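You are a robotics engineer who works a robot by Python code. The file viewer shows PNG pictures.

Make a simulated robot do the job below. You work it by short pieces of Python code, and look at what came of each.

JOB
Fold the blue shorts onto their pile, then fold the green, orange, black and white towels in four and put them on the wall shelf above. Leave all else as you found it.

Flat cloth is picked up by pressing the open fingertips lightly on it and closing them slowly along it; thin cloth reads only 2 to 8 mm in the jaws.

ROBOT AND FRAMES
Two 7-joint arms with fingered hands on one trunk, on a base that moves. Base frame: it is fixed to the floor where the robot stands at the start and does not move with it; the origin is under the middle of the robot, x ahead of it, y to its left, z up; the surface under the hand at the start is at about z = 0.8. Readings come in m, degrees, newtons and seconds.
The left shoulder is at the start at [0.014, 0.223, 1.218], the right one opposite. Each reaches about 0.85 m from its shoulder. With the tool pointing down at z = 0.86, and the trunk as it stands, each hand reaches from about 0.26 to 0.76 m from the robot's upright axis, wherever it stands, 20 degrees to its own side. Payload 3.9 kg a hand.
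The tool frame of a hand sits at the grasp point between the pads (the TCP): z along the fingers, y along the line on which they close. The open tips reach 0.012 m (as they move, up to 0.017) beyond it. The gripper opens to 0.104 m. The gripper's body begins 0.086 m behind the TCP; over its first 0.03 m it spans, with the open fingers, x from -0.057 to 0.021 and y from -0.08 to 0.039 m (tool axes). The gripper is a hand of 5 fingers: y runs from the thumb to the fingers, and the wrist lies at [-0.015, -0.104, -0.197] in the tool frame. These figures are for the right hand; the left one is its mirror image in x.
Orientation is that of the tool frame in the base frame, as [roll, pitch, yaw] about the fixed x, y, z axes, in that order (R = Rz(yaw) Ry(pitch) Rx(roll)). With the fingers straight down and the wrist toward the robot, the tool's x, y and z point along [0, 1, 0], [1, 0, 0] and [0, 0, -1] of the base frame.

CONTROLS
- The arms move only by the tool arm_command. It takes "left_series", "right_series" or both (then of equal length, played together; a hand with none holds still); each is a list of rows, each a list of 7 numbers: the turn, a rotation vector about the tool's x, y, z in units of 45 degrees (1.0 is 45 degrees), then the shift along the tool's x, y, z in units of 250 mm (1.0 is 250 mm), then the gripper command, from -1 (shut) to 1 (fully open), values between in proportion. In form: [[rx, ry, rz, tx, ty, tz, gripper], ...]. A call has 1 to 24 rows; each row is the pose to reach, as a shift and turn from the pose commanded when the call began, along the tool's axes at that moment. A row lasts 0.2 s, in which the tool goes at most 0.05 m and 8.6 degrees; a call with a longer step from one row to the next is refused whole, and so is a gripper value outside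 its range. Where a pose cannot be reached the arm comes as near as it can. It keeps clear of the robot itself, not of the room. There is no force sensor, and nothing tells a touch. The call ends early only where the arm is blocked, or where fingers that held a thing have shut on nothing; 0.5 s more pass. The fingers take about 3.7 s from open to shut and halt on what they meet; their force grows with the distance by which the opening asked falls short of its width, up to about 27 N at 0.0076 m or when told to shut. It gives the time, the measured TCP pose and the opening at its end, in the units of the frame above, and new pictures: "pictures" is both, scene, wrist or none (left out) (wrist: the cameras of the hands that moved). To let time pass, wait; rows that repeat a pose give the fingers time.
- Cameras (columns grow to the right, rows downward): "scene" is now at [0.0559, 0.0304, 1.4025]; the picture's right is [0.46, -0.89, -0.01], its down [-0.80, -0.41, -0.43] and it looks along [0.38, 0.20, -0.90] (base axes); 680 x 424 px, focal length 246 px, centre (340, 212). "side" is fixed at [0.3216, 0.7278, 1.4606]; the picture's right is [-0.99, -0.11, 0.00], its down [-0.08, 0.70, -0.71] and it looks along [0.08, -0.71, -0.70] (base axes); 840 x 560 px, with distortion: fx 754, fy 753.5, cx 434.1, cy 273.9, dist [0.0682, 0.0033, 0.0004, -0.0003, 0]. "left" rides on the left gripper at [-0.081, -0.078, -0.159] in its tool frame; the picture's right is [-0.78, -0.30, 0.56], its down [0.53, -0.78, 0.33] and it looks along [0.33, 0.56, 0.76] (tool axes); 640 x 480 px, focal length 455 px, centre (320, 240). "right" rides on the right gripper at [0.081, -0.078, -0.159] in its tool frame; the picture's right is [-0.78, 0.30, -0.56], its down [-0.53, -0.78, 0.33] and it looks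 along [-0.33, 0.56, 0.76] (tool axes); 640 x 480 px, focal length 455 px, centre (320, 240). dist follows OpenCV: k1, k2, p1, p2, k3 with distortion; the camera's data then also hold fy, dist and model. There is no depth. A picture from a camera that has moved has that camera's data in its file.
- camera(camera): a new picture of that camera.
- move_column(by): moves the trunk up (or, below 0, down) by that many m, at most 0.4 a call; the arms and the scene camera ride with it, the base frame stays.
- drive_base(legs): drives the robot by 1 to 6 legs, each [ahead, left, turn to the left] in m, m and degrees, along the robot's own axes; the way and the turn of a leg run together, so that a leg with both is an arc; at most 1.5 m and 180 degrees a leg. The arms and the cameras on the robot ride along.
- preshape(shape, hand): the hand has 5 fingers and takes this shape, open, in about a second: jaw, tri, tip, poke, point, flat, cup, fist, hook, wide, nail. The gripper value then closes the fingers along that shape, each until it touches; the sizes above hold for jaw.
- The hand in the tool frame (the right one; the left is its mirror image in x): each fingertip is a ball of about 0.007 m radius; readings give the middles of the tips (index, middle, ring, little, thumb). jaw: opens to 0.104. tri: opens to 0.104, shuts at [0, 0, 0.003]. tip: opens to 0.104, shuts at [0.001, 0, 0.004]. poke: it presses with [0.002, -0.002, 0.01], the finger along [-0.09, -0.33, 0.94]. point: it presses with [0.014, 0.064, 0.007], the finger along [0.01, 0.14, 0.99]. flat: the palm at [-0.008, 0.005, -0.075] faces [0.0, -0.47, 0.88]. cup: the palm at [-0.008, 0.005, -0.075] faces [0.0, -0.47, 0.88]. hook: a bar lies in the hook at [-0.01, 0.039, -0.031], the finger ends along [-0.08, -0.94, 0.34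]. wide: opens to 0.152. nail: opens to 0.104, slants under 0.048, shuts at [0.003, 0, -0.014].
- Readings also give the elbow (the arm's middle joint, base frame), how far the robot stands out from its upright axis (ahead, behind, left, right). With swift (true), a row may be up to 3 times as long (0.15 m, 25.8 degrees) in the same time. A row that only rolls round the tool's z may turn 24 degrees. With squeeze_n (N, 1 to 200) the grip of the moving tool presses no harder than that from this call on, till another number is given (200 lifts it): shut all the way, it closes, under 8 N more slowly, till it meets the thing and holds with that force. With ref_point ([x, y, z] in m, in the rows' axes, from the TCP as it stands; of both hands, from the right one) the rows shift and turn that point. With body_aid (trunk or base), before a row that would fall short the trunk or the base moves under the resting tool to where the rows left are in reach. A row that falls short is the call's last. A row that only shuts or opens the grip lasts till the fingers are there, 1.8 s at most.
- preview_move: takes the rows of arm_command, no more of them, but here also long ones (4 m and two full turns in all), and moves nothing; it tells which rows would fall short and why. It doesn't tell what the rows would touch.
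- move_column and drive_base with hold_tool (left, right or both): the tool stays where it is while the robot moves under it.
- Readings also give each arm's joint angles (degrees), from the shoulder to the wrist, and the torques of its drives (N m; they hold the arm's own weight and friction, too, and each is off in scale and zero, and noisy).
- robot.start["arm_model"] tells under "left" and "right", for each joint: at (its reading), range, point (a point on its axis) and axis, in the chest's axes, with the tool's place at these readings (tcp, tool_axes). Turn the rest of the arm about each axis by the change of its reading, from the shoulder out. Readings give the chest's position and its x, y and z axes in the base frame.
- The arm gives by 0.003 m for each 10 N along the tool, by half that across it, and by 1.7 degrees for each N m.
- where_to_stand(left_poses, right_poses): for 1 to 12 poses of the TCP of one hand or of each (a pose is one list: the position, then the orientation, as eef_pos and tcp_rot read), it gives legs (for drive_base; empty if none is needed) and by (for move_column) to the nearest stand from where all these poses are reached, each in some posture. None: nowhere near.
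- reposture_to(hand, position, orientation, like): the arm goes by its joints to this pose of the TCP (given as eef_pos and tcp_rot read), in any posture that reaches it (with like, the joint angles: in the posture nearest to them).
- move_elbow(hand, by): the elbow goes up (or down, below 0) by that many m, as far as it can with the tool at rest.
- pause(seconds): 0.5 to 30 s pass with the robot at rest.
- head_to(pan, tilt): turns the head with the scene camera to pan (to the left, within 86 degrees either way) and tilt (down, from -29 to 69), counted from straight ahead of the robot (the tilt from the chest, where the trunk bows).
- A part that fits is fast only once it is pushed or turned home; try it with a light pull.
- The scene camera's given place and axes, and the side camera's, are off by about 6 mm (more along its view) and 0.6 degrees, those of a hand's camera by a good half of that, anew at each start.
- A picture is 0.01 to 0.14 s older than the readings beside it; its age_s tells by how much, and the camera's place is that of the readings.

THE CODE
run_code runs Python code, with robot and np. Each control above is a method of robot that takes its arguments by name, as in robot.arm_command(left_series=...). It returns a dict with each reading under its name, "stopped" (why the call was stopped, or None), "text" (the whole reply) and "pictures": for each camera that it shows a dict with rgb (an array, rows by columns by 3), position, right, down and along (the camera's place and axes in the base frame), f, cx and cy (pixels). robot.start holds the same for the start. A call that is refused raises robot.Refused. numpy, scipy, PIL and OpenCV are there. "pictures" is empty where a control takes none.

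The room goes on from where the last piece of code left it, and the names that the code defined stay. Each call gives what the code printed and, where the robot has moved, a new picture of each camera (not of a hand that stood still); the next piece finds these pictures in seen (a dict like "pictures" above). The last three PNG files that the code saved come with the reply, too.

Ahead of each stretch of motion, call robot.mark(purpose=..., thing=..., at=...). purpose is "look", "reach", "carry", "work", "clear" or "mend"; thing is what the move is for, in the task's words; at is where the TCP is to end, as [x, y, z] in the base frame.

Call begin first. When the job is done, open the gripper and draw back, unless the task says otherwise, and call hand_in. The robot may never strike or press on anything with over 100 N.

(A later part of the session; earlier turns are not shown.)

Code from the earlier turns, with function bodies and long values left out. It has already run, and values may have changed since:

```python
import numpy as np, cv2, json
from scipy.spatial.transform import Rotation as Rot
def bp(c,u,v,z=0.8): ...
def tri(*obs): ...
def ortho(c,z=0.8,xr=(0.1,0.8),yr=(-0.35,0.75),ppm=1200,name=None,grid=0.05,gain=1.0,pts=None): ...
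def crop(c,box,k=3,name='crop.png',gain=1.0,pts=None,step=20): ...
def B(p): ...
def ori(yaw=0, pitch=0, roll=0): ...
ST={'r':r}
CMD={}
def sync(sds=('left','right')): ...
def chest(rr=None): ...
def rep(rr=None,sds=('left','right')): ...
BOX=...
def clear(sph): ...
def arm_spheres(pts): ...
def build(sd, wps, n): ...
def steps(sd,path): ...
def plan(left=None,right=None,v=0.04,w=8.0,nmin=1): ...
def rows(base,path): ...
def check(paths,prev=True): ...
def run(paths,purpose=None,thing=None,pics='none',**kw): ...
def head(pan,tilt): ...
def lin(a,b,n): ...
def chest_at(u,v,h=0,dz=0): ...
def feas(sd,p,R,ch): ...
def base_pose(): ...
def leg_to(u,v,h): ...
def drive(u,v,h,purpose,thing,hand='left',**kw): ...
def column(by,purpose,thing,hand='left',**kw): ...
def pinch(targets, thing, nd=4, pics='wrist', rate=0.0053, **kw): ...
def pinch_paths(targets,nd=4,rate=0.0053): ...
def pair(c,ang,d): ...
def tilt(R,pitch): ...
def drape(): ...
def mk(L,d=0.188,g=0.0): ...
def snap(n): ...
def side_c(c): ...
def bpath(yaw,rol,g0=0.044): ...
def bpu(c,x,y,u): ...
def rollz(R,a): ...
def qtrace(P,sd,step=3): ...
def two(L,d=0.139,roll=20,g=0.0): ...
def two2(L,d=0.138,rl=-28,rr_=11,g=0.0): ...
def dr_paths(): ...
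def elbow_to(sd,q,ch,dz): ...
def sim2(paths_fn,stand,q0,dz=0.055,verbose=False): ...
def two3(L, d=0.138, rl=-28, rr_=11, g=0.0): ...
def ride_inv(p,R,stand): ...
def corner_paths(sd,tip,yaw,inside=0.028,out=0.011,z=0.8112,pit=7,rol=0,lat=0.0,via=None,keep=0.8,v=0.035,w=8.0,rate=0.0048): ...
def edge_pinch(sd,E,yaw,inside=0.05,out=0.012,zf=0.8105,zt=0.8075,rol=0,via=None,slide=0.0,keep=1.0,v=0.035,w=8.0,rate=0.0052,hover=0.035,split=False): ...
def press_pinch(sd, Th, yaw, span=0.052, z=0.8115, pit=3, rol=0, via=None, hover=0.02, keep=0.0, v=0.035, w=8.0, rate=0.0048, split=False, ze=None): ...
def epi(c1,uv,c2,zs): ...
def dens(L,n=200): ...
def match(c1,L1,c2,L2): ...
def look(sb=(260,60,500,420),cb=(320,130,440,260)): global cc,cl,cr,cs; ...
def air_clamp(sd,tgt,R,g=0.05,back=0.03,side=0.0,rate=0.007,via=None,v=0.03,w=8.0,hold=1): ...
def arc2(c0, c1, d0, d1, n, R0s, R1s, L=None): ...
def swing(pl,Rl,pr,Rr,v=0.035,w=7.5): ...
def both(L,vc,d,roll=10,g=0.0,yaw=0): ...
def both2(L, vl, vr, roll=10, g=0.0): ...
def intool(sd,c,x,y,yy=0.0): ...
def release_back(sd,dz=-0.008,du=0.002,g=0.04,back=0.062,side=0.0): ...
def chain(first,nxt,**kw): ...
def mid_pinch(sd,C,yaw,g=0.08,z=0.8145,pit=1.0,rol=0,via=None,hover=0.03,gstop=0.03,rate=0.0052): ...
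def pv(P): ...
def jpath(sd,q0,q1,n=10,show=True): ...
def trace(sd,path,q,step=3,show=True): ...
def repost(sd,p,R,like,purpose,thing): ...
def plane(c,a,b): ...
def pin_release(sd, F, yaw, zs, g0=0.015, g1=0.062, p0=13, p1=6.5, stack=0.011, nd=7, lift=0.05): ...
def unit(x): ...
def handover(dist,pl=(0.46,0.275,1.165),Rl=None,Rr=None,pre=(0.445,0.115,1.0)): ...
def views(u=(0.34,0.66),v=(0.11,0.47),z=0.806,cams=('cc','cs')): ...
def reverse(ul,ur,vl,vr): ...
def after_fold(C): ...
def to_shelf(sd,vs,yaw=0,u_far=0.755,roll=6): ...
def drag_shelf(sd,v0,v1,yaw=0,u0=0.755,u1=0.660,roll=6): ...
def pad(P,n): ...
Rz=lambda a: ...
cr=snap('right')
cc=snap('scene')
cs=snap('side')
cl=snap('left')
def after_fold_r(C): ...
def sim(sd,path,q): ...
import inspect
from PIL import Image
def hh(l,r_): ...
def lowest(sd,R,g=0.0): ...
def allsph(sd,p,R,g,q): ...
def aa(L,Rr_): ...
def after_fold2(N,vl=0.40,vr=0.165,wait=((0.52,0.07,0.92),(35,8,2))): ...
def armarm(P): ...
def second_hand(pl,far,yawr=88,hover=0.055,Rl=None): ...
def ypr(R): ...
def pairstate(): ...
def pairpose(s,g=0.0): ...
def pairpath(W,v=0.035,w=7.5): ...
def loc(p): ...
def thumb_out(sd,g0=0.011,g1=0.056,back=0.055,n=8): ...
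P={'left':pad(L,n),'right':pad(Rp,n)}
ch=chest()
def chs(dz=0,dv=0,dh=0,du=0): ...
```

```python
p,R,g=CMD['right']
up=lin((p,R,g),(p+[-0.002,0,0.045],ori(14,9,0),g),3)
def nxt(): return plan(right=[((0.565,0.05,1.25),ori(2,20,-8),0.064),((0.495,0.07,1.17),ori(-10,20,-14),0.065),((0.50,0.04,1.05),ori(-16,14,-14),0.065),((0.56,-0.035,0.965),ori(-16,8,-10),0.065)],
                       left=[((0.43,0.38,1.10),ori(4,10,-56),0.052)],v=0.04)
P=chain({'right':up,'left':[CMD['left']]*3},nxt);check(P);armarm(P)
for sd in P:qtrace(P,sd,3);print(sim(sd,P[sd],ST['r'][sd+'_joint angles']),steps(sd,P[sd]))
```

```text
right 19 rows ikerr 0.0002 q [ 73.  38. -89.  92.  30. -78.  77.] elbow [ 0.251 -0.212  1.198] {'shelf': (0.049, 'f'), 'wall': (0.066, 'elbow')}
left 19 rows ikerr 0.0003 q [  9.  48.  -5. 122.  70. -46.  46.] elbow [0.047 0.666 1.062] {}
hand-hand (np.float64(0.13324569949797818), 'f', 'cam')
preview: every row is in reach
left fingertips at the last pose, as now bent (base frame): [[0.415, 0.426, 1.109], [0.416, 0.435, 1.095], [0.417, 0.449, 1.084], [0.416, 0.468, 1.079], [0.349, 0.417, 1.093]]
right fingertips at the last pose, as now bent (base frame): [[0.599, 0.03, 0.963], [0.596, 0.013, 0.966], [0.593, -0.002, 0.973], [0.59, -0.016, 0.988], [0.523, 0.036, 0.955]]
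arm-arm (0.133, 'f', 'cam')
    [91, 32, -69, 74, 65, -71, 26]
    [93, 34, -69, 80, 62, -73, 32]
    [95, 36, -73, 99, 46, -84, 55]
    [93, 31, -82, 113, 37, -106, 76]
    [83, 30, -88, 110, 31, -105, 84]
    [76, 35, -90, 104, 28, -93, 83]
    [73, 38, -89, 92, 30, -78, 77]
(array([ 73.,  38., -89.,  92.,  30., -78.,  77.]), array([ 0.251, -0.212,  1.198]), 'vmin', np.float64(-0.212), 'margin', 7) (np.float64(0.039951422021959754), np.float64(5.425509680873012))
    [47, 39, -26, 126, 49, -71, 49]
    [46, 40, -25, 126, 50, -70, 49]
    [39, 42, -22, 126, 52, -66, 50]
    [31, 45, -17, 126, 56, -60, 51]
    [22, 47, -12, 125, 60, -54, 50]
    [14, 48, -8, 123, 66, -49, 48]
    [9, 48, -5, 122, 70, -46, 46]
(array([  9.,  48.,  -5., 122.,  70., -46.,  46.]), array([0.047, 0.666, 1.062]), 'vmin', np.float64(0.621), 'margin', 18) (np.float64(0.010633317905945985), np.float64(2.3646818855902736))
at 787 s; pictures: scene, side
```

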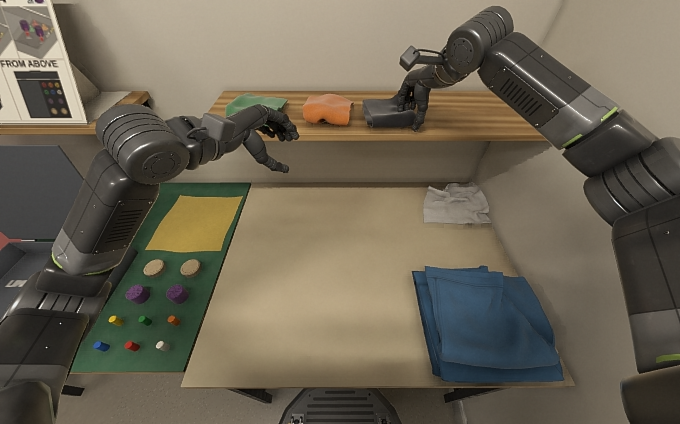

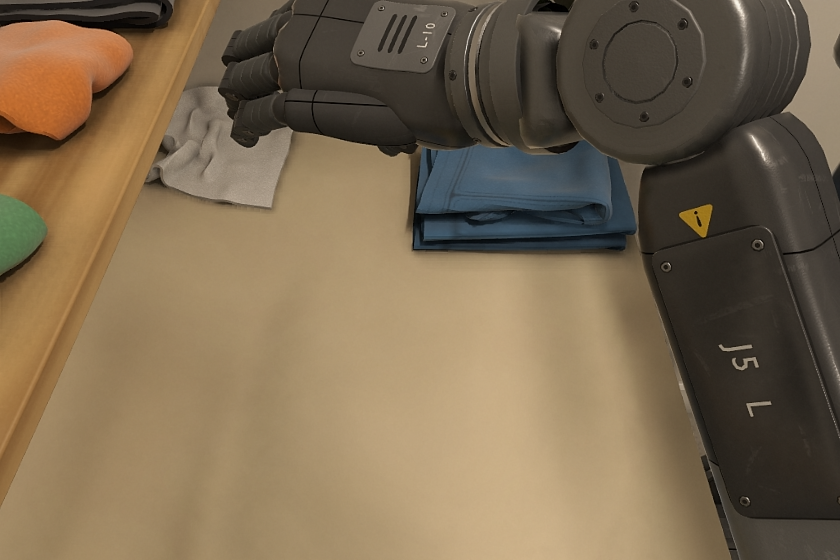

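```python
def nxt(): return plan(right=[((0.565,0.05,1.25),ori(2,23,-6),0.064),((0.497,0.065,1.17),ori(-10,28,-10),0.065),((0.505,0.035,1.05),ori(-16,18,-12),0.065),((0.57,-0.045,0.965),ori(-15,8,-9),0.065)],
                       left=[((0.43,0.38,1.10),ori(4,10,-56),0.052)],v=0.04)
P=chain({'right':up,'left':[CMD['left']]*3},nxt);check(P,prev=False)
r=run({sd:P[sd][:6] for sd in P},'clear','black towel',main='right')
if not r['stopped']: r=run({sd:P[sd][6:] for sd in P},'reach','white towel',main='right')
rep()
if not r['stopped']:
    robot.mark(purpose='reach',thing='white towel',at=[float(x) for x in B(CMD['right'][0]+[0,0,-0.06]).round(4)])
    ST['r']=robot.move_column(by=-0.06);sync();rep()
look(sb=None,cb=(330,55,450,175))
ortho(cr,0.805,(0.55,0.86),(-0.36,-0.02),2600,'a.png',grid=0.02,gain=1.2)
```

```text
right 20 rows ikerr 0.0002 q [ 72.  40. -88.  90.  30. -74.  74.] elbow [ 0.247 -0.217  1.196] {'shelf': (0.05, 'f'), 'wall': (0.061, 'elbow')}
left 20 rows ikerr 0.0003 q [  9.  48.  -5. 122.  70. -46.  46.] elbow [0.047 0.666 1.062] {}
hand-hand (np.float64(0.14337861839789215), 'cam', 'cam')
t 791.6 stopped None base [-0.0154  0.1982] 0.2 chest [-0.0458  0.2     1.2738]
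  left p [0.4291 0.3782 1.1006] err [-0.0009 -0.0018  0.0006] rot err 0.4 gap 0.0526 elbow [0.047  0.6662 1.061 ]
    q [9.1, 48.3, -5.3, 122.4, 70.0, -46.0, 46.1] tq [10.86, 11.88, 5.9, 5.43, 0.25, 1.71, -0.05]
  right p [ 0.5701 -0.0456  0.9628] err [ 0.0001 -0.0006 -0.0022] rot err 0.3 gap 0.0643 elbow [ 0.2462 -0.2182  1.199 ]
    q [73.4, 39.8, -88.8, 90.2, 30.8, -73.6, 74.7] tq [14.65, 1.69, 6.81, 1.77, -0.99, -0.05, 0.04]
t 793.0 stopped None base [-0.0154  0.1982] 0.2 chest [-0.0422  0.2004  1.2144]
  left p [0.4283 0.3791 1.0411] err [0. 0. 0.] rot err 0.0 gap 0.0526 elbow [0.047  0.6832 1.021 ]
    q [9.7, 53.2, -8.1, 123.2, 70.6, -41.2, 48.7] tq [10.68, 10.9, 6.08, 4.16, 0.04, 1.7, -0.04]
  right p [ 0.5696 -0.0452  0.9043] err [0. 0. 0.] rot err 0.0 gap 0.0643 elbow [ 0.2151 -0.1833  1.029 ]
    q [47.9, 31.9, -48.7, 91.5, 12.6, -83.4, 52.0] tq [14.2, 1.92, 5.32, 3.77, -0.97, 0.47, 0.07]
at 793 s; pictures: scene, right, left, side, c.png, a.png
```

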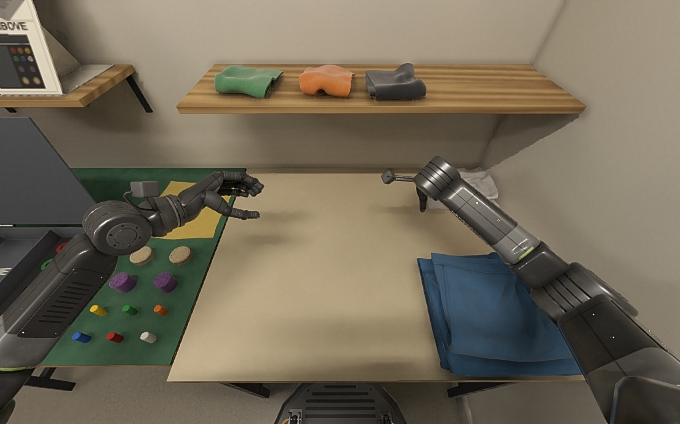

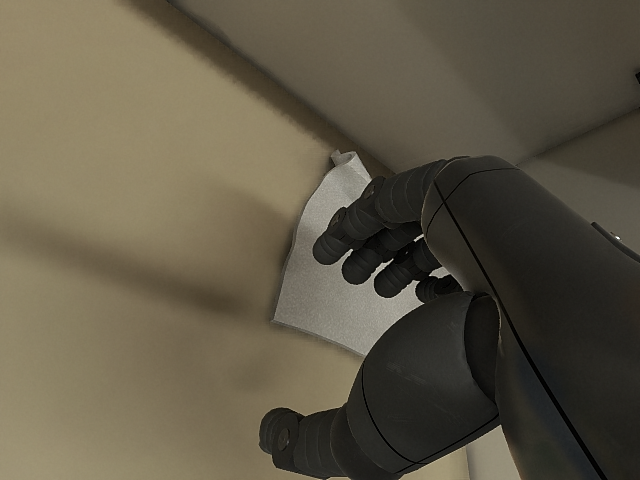

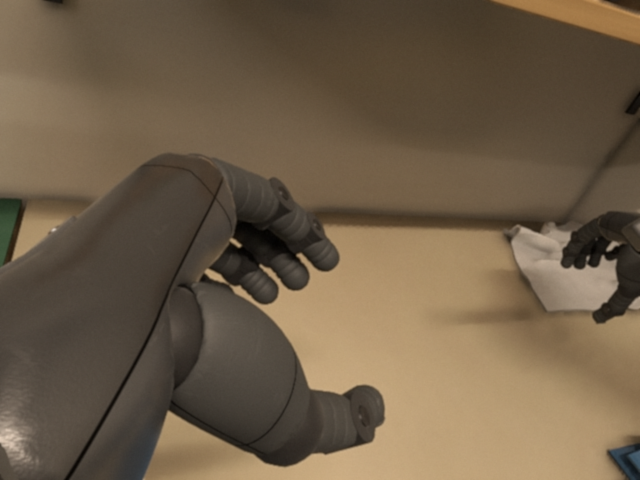

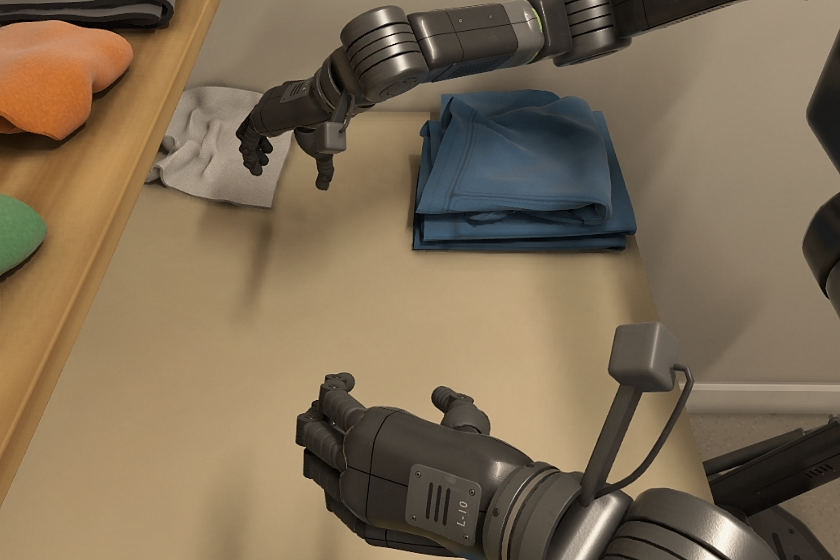

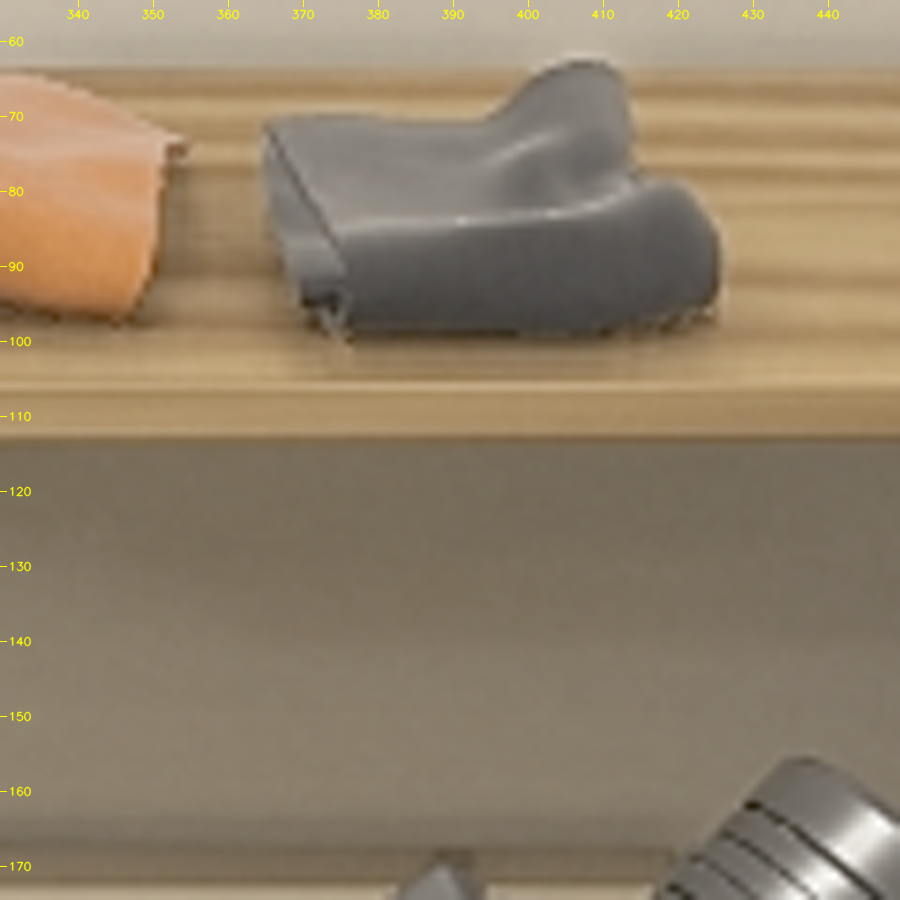

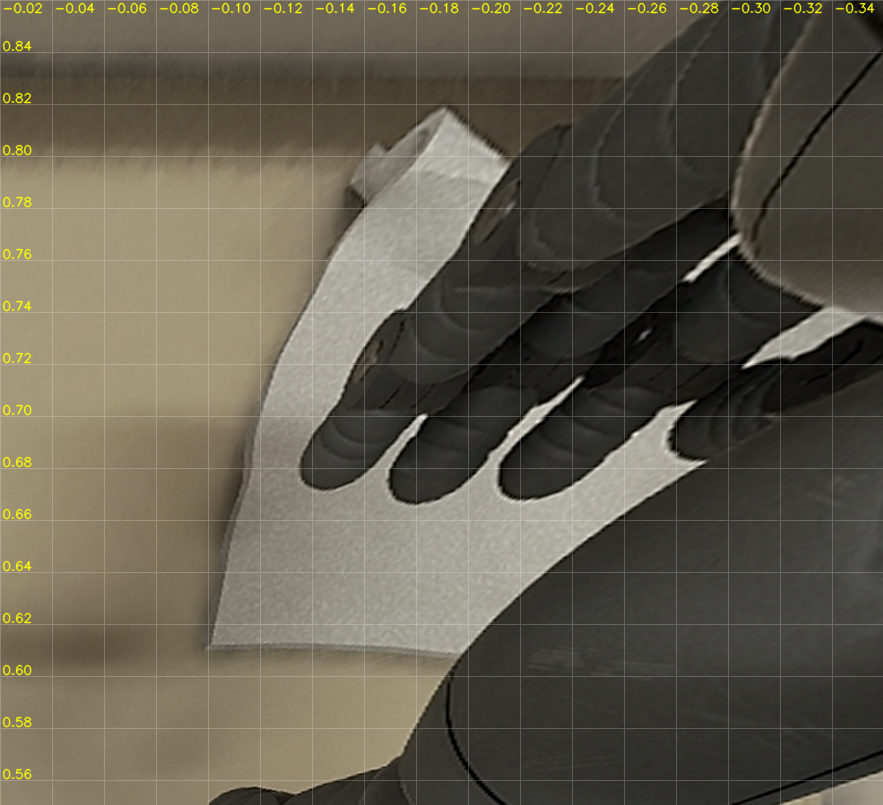

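```python
P={'right':press_pinch('right',(0.627,-0.123),-13,span=0.081,z=0.8112,pit=1,rol=-4,hover=0.03,rate=0.0052,ze=0.8122,via=[((0.635,-0.105,0.868),ori(-14,3,-6),0.065)])}
check(P);qtrace(P,'right',4)
```

```text
right 24 rows ikerr 0.0002 q [ 58.  22. -46.  39.  28. -50.  28.] elbow [ 0.263 -0.133  1.057] {'table': (0.043, 'f'), 'shelf': (0.04, 'wrist')}
preview: every row is in reach
right fingertips at the last pose, as now bent (base frame): [[0.717, -0.053, 0.808], [0.715, -0.07, 0.809], [0.714, -0.086, 0.814], [0.713, -0.1, 0.827], [0.638, -0.05, 0.807]]
    [49, 32, -48, 87, 15, -80, 50]
    [57, 26, -46, 52, 26, -59, 33]
    [58, 22, -46, 39, 28, -50, 28]
    [58, 22, -46, 39, 28, -50, 28]
    [58, 22, -46, 39, 28, -50, 28]
    [58, 22, -46, 39, 28, -50, 28]
    [58, 22, -46, 39, 28, -50, 28]
at 793 s; pictures: scene, side
```

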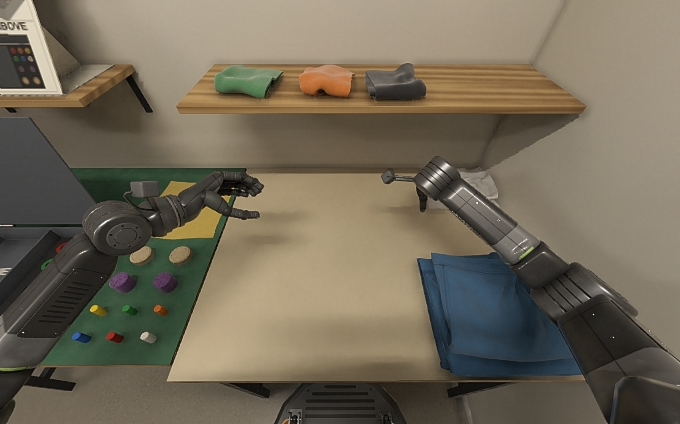

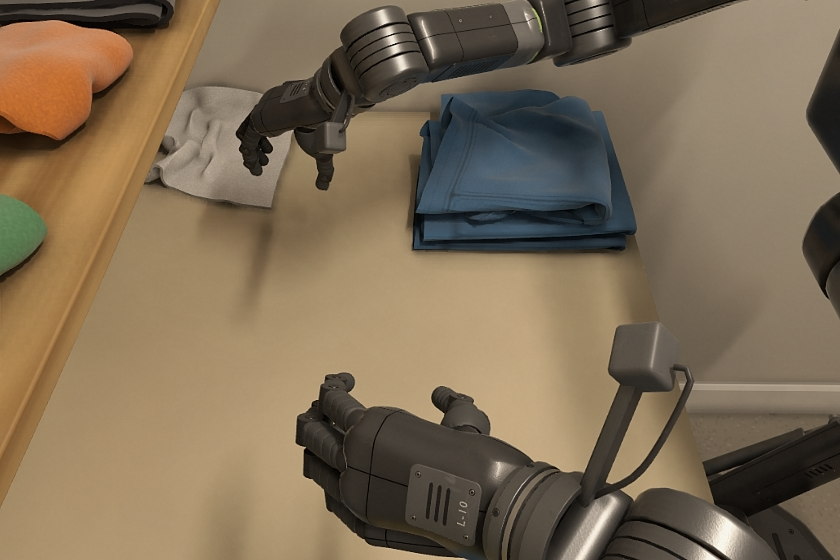

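```python
r=run(P,'reach','white towel',squeeze_n=12);rep()
look(sb=(130,60,330,260),cb=None)
crop(cr,(130,130,490,480),2.4,'b.png',gain=1.6)
```

```text
t 799.9 stopped None base [-0.0154  0.1982] 0.2 chest [-0.0423  0.2006  1.2145]
  left p [0.4281 0.3793 1.0404] err [-0.0002  0.0002 -0.0007] rot err 0.2 gap 0.0526 elbow [0.047  0.6832 1.021 ]
    q [9.6, 53.2, -8.1, 123.2, 70.6, -41.2, 48.6] tq [11.19, 11.64, 6.19, 4.71, 0.07, 1.61, -0.01]
  right p [ 0.6678 -0.132   0.8146] err [0.0013 0.0001 0.0024] rot err 0.4 gap 0.0179 elbow [ 0.2621 -0.1345  1.055 ]
    q [57.3, 22.2, -44.7, 40.2, 26.8, -50.2, 28.0] tq [13.6, 1.65, 2.52, 3.28, -0.03, -0.09, -0.12]
at 800 s; pictures: scene, right, side, a.png, b.png
```

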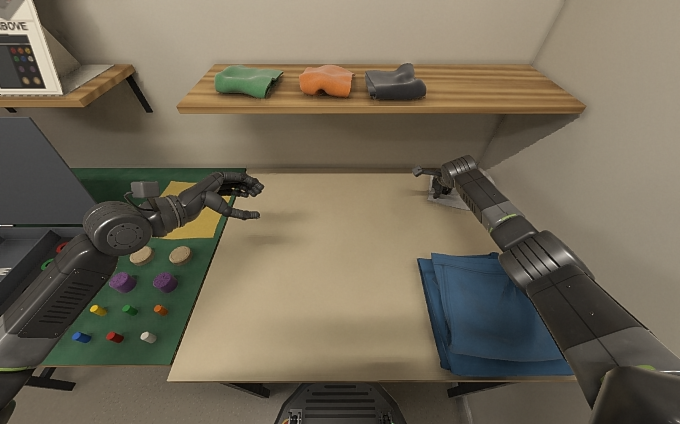

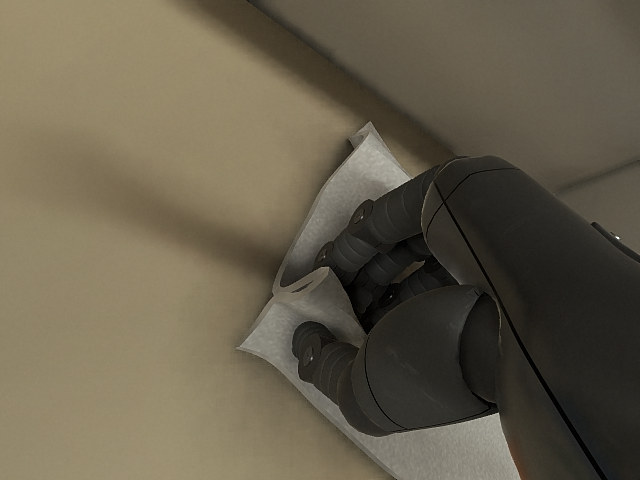

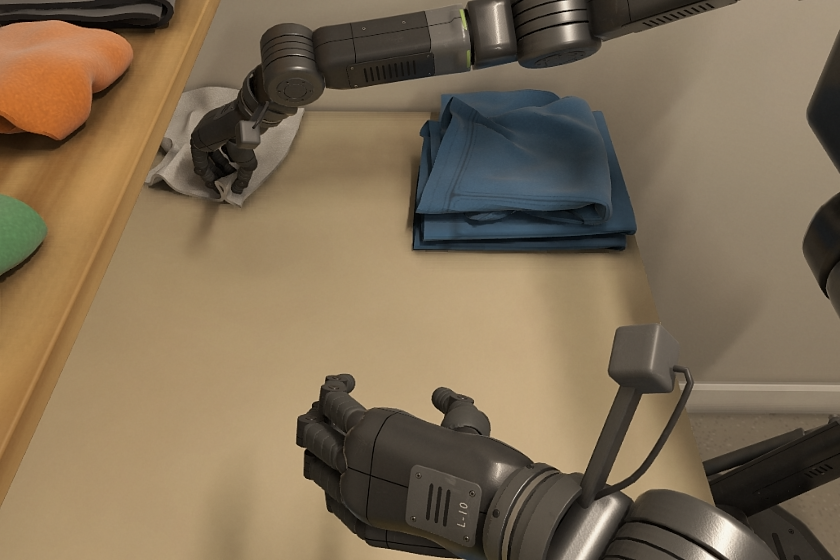

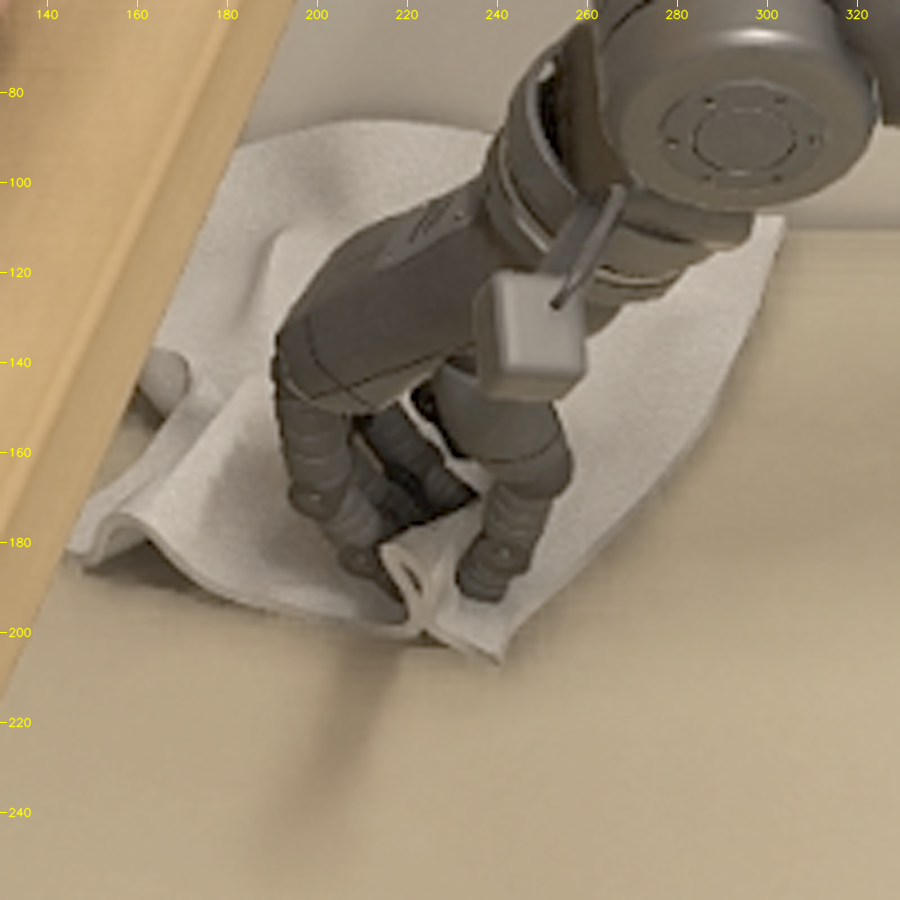

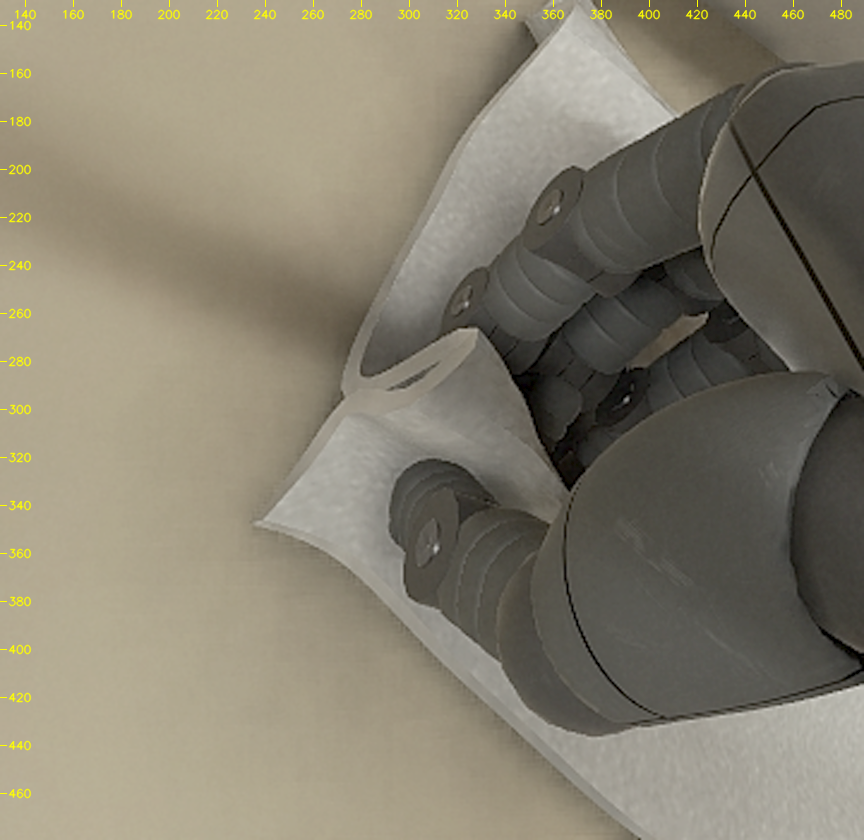

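```python
p,R,g=CMD['right']
a=lin((p,R,0),(p+[0,0,0.006],R,0),3)
def nxt(): return plan(right=[((0.645,-0.105,0.855),ori(-10,4,-2),0),((0.565,-0.005,0.915),ori(0,8,6),0),((0.49,0.10,0.995),ori(6,10,16),0),((0.46,0.165,1.075),ori(8,10,24),0)],v=0.035)
P=chain({'right':a},nxt);check(P);armarm(P);qtrace(P,'right',3);print(sim('right',P['right'],ST['r']['right_joint angles']))
```

```text
right 20 rows ikerr 0.0001 q [ 51.  26. -38. 119.  40. -86.  56.] elbow [ 0.237 -0.154  1.033] {'table': (0.046, 'f'), 'shelf': (0.052, 'wrist'), 'wall': (0.072, 'elbow'), 'pile': (0.067, 'elbow')}
preview: every row is in reach
right fingertips at the last pose, as now bent (base frame): [[0.452, 0.228, 1.076], [0.457, 0.213, 1.07], [0.459, 0.197, 1.065], [0.465, 0.18, 1.07], [0.433, 0.217, 1.073]]
arm-arm (0.237, 'f', 'f')
    [58, 22, -45, 39, 27, -50, 27]
    [56, 24, -44, 47, 27, -53, 29]
    [50, 31, -43, 69, 28, -60, 34]
    [44, 36, -41, 91, 30, -66, 40]
    [42, 36, -40, 108, 32, -72, 46]
    [44, 32, -39, 117, 35, -79, 51]
    [49, 27, -38, 119, 39, -85, 55]
    [51, 26, -38, 119, 40, -86, 56]
(array([ 51.,  26., -38., 119.,  40., -86.,  56.]), array([ 0.237, -0.154,  1.033]), 'vmin', np.float64(-0.206), 'margin', 25)
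at 800 s; pictures: scene, side
```

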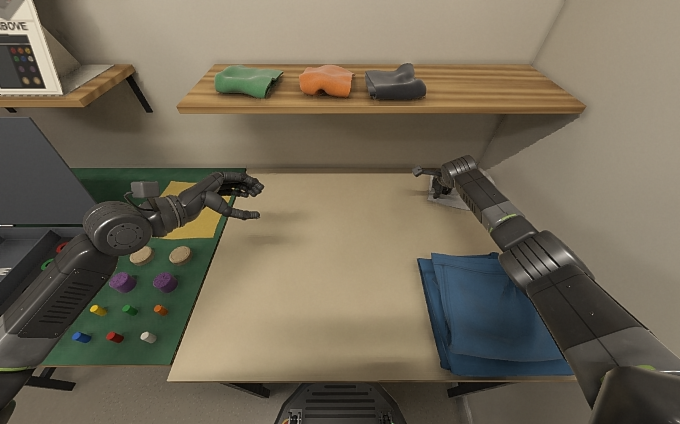

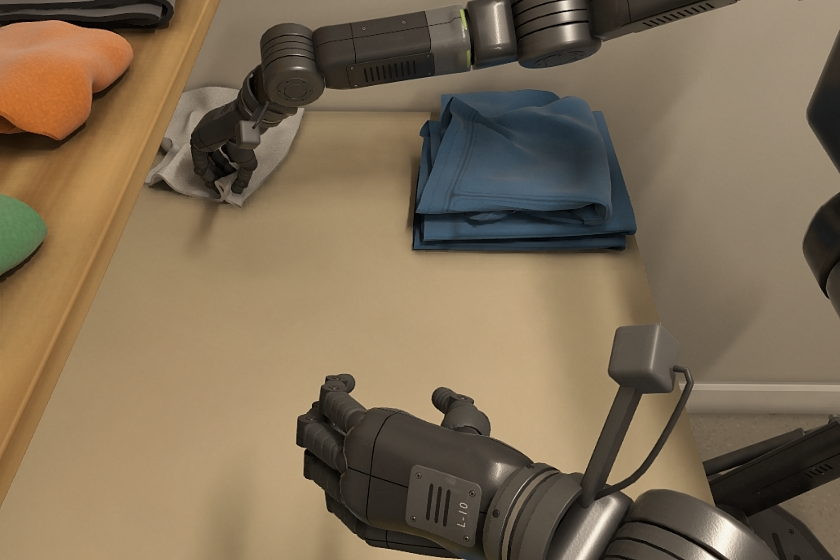

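```python
r=run(P,'carry','white towel');rep()
if not r['stopped'] and r['right_gripper_opening' if 'right_gripper_opening' in r else [k for k in r if 'right' in k and 'open' in k][0]]>0.003:
    robot.mark(purpose='carry',thing='white towel',at=[float(x) for x in B(CMD['right'][0]+[0,0,0.06]).round(4)])
    ST['r']=robot.move_column(by=0.06,hold_tool='left');gl=CMD['left'][2];sync();CMD['right']=(CMD['right'][0],CMD['right'][1],0.0);rep()
print(CMD['left'][2],CMD['right'][2])
look(sb=(230,60,510,420),cb=(300,130,440,290))
Image.fromarray(np.hstack([np.clip(cl['rgb']*1.4,0,255),np.clip(cr['rgb']*1.4,0,255)]).astype(np.uint8)).save('b.png')
```

```text
t 805.0 stopped None base [-0.0154  0.1982] 0.2 chest [-0.0424  0.2008  1.2149]
  left p [0.4281 0.3795 1.0402] err [-0.0002  0.0004 -0.0009] rot err 0.2 gap 0.0526 elbow [0.047  0.6832 1.021 ]
    q [9.6, 53.1, -8.1, 123.1, 70.6, -41.1, 48.5] tq [10.87, 11.68, 5.98, 4.53, 0.07, 1.63, 0.02]
  right p [0.4607 0.1645 1.0734] err [ 0.0007 -0.0005 -0.0016] rot err 0.1 gap 0.0147 elbow [ 0.2363 -0.1566  1.034 ]
    q [50.7, 26.1, -37.8, 119.5, 39.7, -85.4, 56.5] tq [12.71, 1.28, 5.26, 2.96, -0.45, 0.97, -0.1]
Traceback (most recent call last):
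  File "code369", line 2, in <module>
    if not r['stopped'] and r['right_gripper_opening' if 'right_gripper_opening' in r else [k for k in r if 'right' in k and 'open' in k][0]]>0.003:
                                                                                           ~~~~~~~~~~~~~~~~~~~~~~~~~~~~~~~~~~~~~~~~~~~~~~^^^
IndexError: list index out of range
at 805 s; pictures: scene, right, side
```

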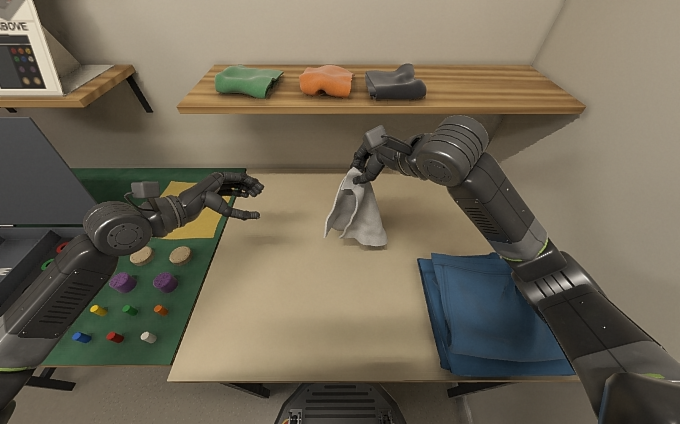

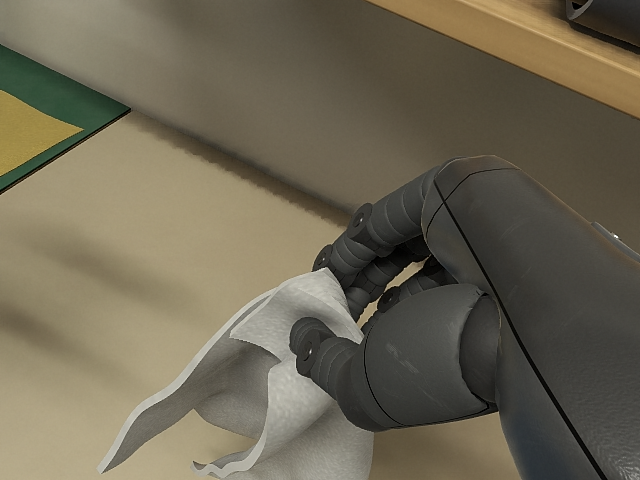

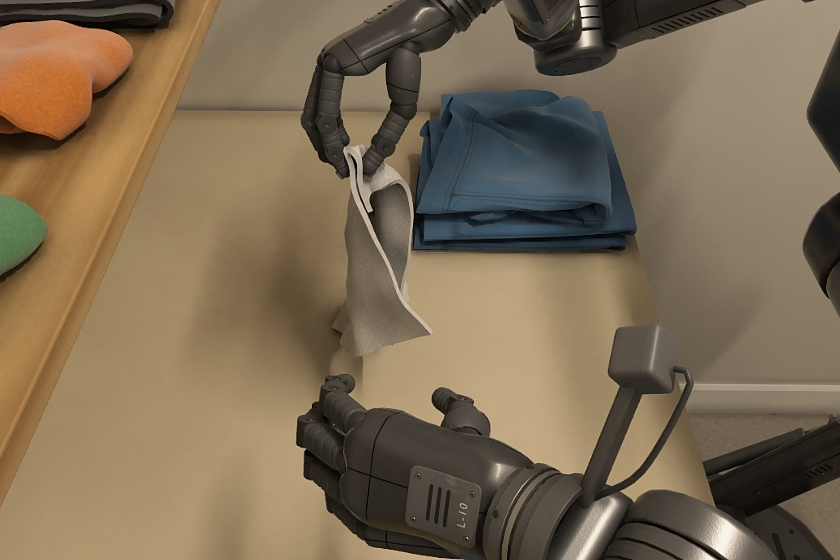

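```python
robot.mark(purpose='carry',thing='white towel',at=[float(x) for x in B(CMD['right'][0]+[0,0,0.06]).round(4)])
ST['r']=robot.move_column(by=0.06,hold_tool='left');sync();CMD['right']=(CMD['right'][0],CMD['right'][1],0.0);rep()
print(CMD['left'][2],CMD['right'][2])
look(sb=(250,40,510,400),cb=(300,130,440,290))
Image.fromarray(np.hstack([np.clip(cl['rgb']*1.4,0,255),np.clip(cr['rgb']*1.4,0,255)]).astype(np.uint8)).save('b.png')
```

```text
t 806.7 stopped None base [-0.0154  0.1982] 0.2 chest [-0.0465  0.2009  1.2749]
  left p [0.428  0.3792 1.0394] err [0. 0. 0.] rot err 0.0 gap 0.0526 elbow [0.0275 0.6714 1.064 ]
    q [4.2, 50.2, -11.8, 117.6, 71.7, -34.3, 38.9] tq [11.34, 11.24, 6.11, 5.96, 0.09, 1.45, 0.02]
  right p [0.4614 0.1646 1.1323] err [0. 0. 0.] rot err 0.0 gap 0.0147 elbow [ 0.2281 -0.1325  1.075 ]
    q [46.4, 21.4, -32.7, 118.5, 36.9, -88.5, 51.2] tq [13.34, 0.09, 4.8, 3.68, -0.4, 0.83, -0.03]
0.052 0.0
at 807 s; pictures: scene, right, side, a.png, c.png, b.png
```

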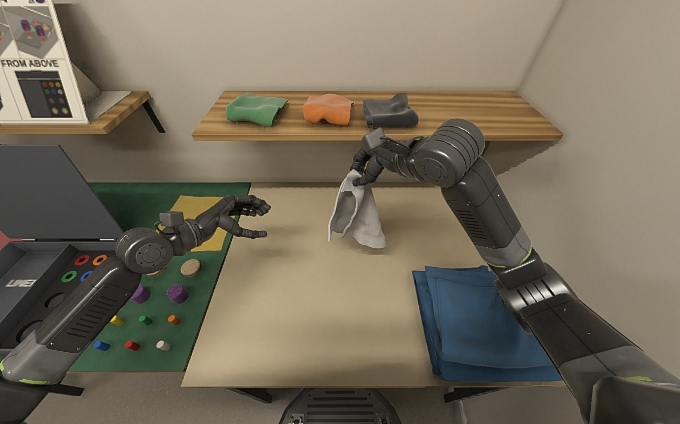

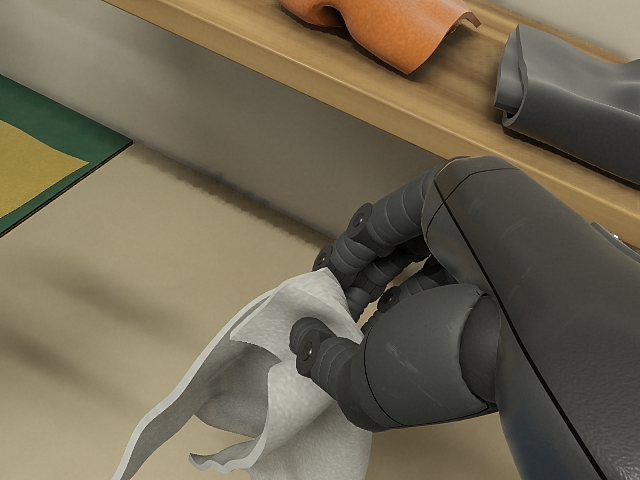

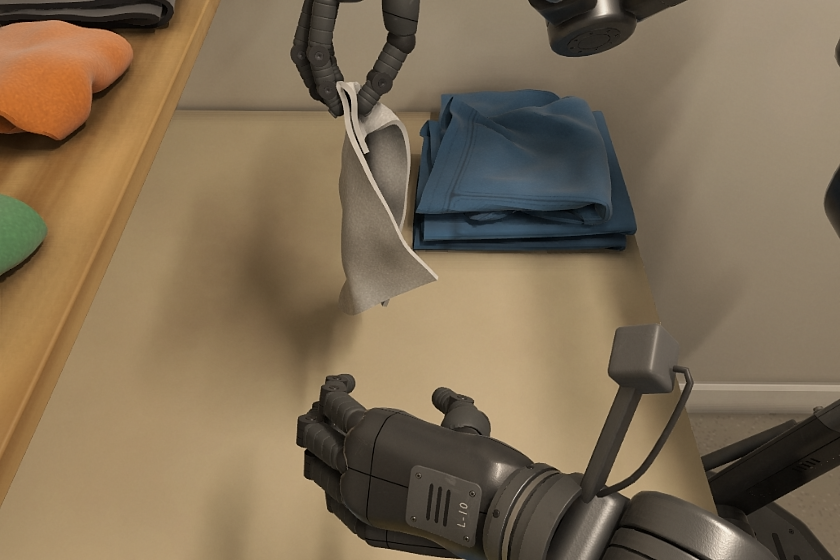

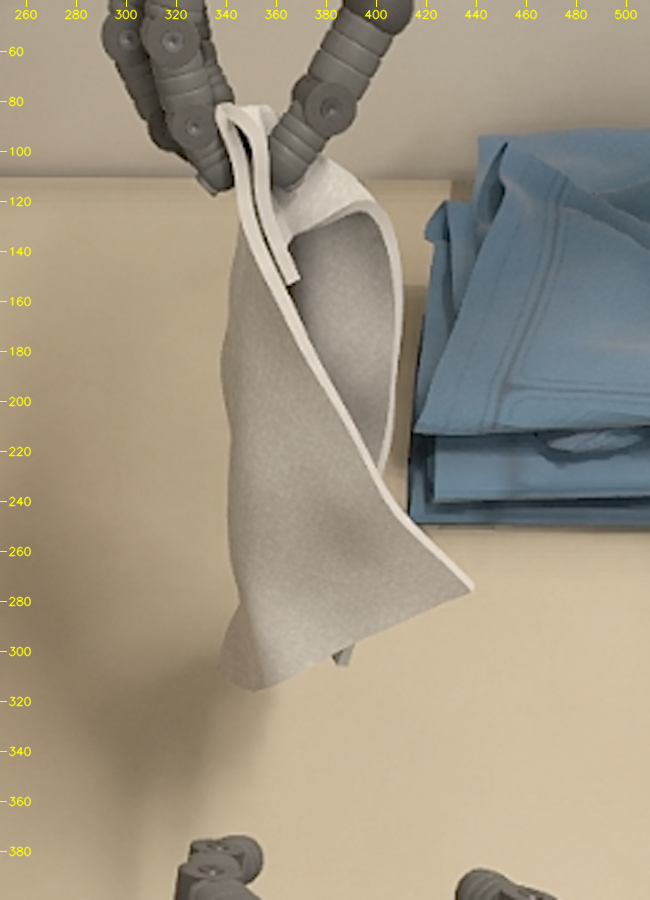

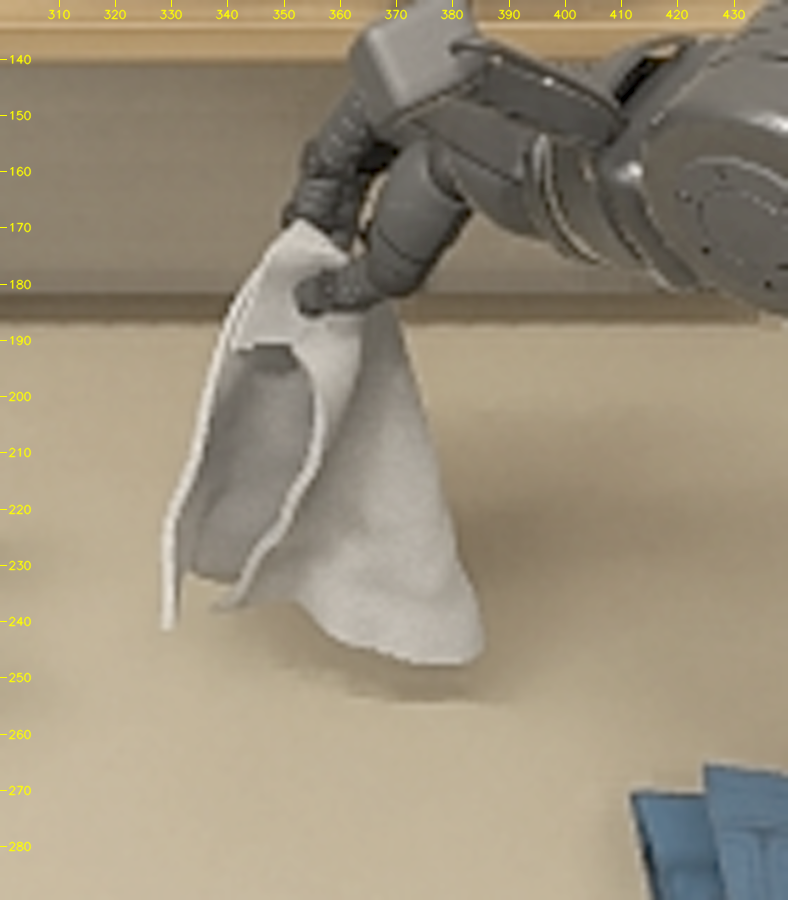

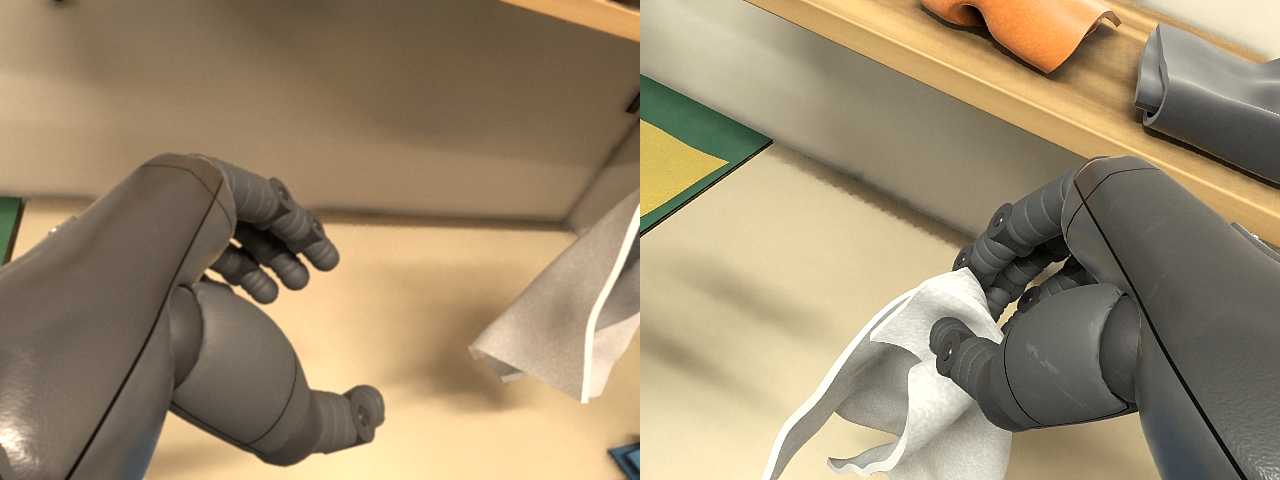

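```python
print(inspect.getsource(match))
K=tri((cs,438,278),(cc,329.5,241.5),(cl,585,403));print(K)
print(match(cs,(410,249),cl,[(585,403),(588,345),(592,320),(605,292),(622,258),(638,215)]))
print(match(cs,(380,190),cl,[(585,403),(588,345),(592,320),(605,292),(622,258),(638,215)]))
print(match(cs,(400,293),cl,[(585,403),(555,388),(520,371),(472,347)]))
print(match(cs,(360,313),cl,[(585,403),(555,388),(520,371),(472,347)]))
print('other corner',tri((cs,387,305),(cc,337.5,238),(cr,192,456)))
print('held corner',tri((cs,367,152),(cc,341,191),(cr,231,337)))
```

```text
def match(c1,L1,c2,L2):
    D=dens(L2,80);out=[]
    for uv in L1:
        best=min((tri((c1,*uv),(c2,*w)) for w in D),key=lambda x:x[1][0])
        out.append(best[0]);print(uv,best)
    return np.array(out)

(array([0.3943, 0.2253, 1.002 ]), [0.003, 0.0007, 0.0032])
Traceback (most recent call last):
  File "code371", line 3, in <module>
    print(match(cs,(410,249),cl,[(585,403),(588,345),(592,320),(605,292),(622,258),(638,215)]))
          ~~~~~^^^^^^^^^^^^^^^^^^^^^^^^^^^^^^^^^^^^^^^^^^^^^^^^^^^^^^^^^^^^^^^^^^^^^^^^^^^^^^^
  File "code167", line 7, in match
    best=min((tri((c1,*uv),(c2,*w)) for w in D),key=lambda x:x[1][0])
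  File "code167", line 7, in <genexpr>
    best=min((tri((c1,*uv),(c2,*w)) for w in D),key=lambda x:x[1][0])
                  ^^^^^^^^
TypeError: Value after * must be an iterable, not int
at 807 s; pictures: none, as the robot has not moved
```

```python
E1=match(cs,[(410,249),(380,190),(355,140)],cl,[(585,403),(588,345),(592,320),(605,292),(622,258),(638,215),(660,165)])
E2=match(cs,[(415,287),(390,298),(360,313)],cl,[(585,403),(555,388),(520,371),(472,347)])
print('other corner',tri((cs,387,305),(cc,337.5,238),(cr,192,456)))
print('held corner',tri((cs,367,152),(cc,341,191),(cr,231,337)))
K0=K[0];e1=unit(E1[0]-K0);e2=unit(E2[1]-K0);print(e1,e2,np.cross(e1,e2))
```

```text
Traceback (most recent call last):
  File "code167", line 7, in match
    best=min((tri((c1,*uv),(c2,*w)) for w in D),key=lambda x:x[1][0])
  File "code167", line 7, in <genexpr>
    best=min((tri((c1,*uv),(c2,*w)) for w in D),key=lambda x:x[1][0])
              ~~~^^^^^^^^^^^^^^^^^^
  File "code2", line 25, in tri
    d=ray(c,u,v);M=np.eye(3)-np.outer(d,d);A+=M;b+=M@c['position'];L.append((M,c['position']))
  File "code2", line 7, in ray
    p=cv2.undistortPoints(np.array([[[u,v]]],float),K(c),np.array(c['dist']))[0,0]
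                                                    ~^^^
TypeError: 'tuple' object is not callable
at 807 s; pictures: none, as the robot has not moved
```

```python
K0=K[0].copy()
def K(c): return np.array([[c['f'],0,c['cx']],[0,c.get('fy') or c['f'],c['cy']],[0,0,1]],float)
print(K(cs),tri((cs,438,278),(cc,329.5,241.5),(cl,585,403)))
E1=match(cs,[(410,249),(380,190),(355,140)],cl,[(585,403),(588,345),(592,320),(605,292),(622,258),(638,215),(660,165)])
E2=match(cs,[(415,287),(390,298),(360,313)],cl,[(585,403),(555,388),(520,371),(472,347)])
print('other corner',tri((cs,387,305),(cc,337.5,238),(cr,192,456)))
print('held corner',tri((cs,367,152),(cc,341,191),(cr,231,337)))
e1=unit(E1[0]-K0);e2=unit(E2[1]-K0);print(e1,e2,np.cross(e1,e2))
```

```text
[[754.    0.  434.1]
 [  0.  753.5 272.9]
 [  0.    0.    1. ]] (array([0.3943, 0.2253, 1.002 ]), [0.003, 0.0007, 0.0032])
(410, 249) (array([0.4217, 0.1859, 0.9975]), [0.0001, 0.0001])
(380, 190) (array([0.444 , 0.2025, 1.0783]), [0.0001, 0.0001])
(355, 140) (array([0.4635, 0.1884, 1.1153]), [0.0019, 0.0019])
(415, 287) (array([0.417 , 0.2225, 0.9862]), [0.0001, 0.0001])
(390, 298) (array([0.4397, 0.2209, 0.9704]), [0.0, 0.0])
(360, 313) (array([0.4675, 0.2226, 0.9531]), [0.0002, 0.0002])
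other corner (array([0.4439, 0.2057, 0.9453]), [0.0003, 0.0025, 0.0027])
held corner (array([0.4514, 0.197 , 1.1105]), [0.0016, 0.0022, 0.0025])
[ 0.5684 -0.8174 -0.0934] [ 0.8182 -0.0793 -0.5695] [0.4581 0.2473 0.6237]
at 807 s; pictures: none, as the robot has not moved
```

```python
e1=unit(E1[1]-K0);e2=unit(E2[1]-K0)
pR,RR,_=CMD['right'];rot=-38;pR2=np.array([0.475,0.165,1.138])
Q=Rz(rot);print(Q.shape)
K1=pR2+Q@(K0-pR);f1=Q@e1;f2=Q@e2;tgt=K1+0.024*f1+0.016*f2;nrm=unit(np.cross(f1,f2));print(K1,tgt,nrm)
Rl=ori(40,4,-60);print(Rl.round(2))
P=plan(right=[(pR2,Q@RR,0.0)],left=[(tgt-Rl[:,2]*0.075+Rl[:,1]*0.004,Rl,0.046)],v=0.03)
check(P);armarm(P)
for sd in P:qtrace(P,sd,3)
P2=chain(P,lambda:plan(left=[(tgt,Rl,0.03)],right=[(pR2,Q@RR,0.0)]));check(P2,prev=False);armarm(P2)
```

```text
(3, 3)
[0.4595 0.2541 1.0077] [0.4755 0.2326 1.0181] [0.7549 0.6368 0.1568]
[[-0.28  0.76  0.58]
 [ 0.42  0.64 -0.64]
 [-0.86  0.07 -0.5 ]]
left 6 rows ikerr 0.0003 q [  0.   3. -19. 133. -10. -64.  79.] elbow [0.012 0.434 0.948] {}
right 6 rows ikerr 0.0000 q [  52.   10.  -45.  117.    4. -113.   81.] elbow [ 0.257 -0.066  1.087] {}
hand-hand (np.float64(0.0827676905279866), 'cam', 'wrist')
preview: every row is in reach
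left fingertips at the last pose, as now bent (base frame): [[0.427, 0.351, 1.062], [0.422, 0.359, 1.048], [0.414, 0.367, 1.035], [0.402, 0.382, 1.029], [0.379, 0.305, 1.053]]
right fingertips at the last pose, as now bent (base frame): [[0.469, 0.22, 1.141], [0.463, 0.205, 1.135], [0.455, 0.192, 1.131], [0.448, 0.174, 1.136], [0.449, 0.224, 1.14]]
arm-arm (0.083, 'cam', 'wrist')
    [3, 46, -11, 121, 58, -36, 50]
    [1, 17, -13, 132, 12, -57, 74]
    [0, 3, -19, 133, -10, -64, 79]
    [47, 20, -34, 119, 32, -91, 56]
    [50, 14, -41, 120, 13, -105, 74]
    [52, 10, -45, 117, 4, -113, 81]
left 8 rows ikerr 0.0003 q [  3.  -3. -23. 118. -18. -55.  82.] elbow [0.03  0.397 0.95 ] {}
right 8 rows ikerr 0.0000 q [  52.   10.  -45.  117.    4. -113.   81.] elbow [ 0.257 -0.066  1.087] {}
hand-hand (np.float64(0.06167591200617177), 'cam', 'palm')
arm-arm (0.062, 'cam', 'palm')
at 810 s; pictures: scene, side
```

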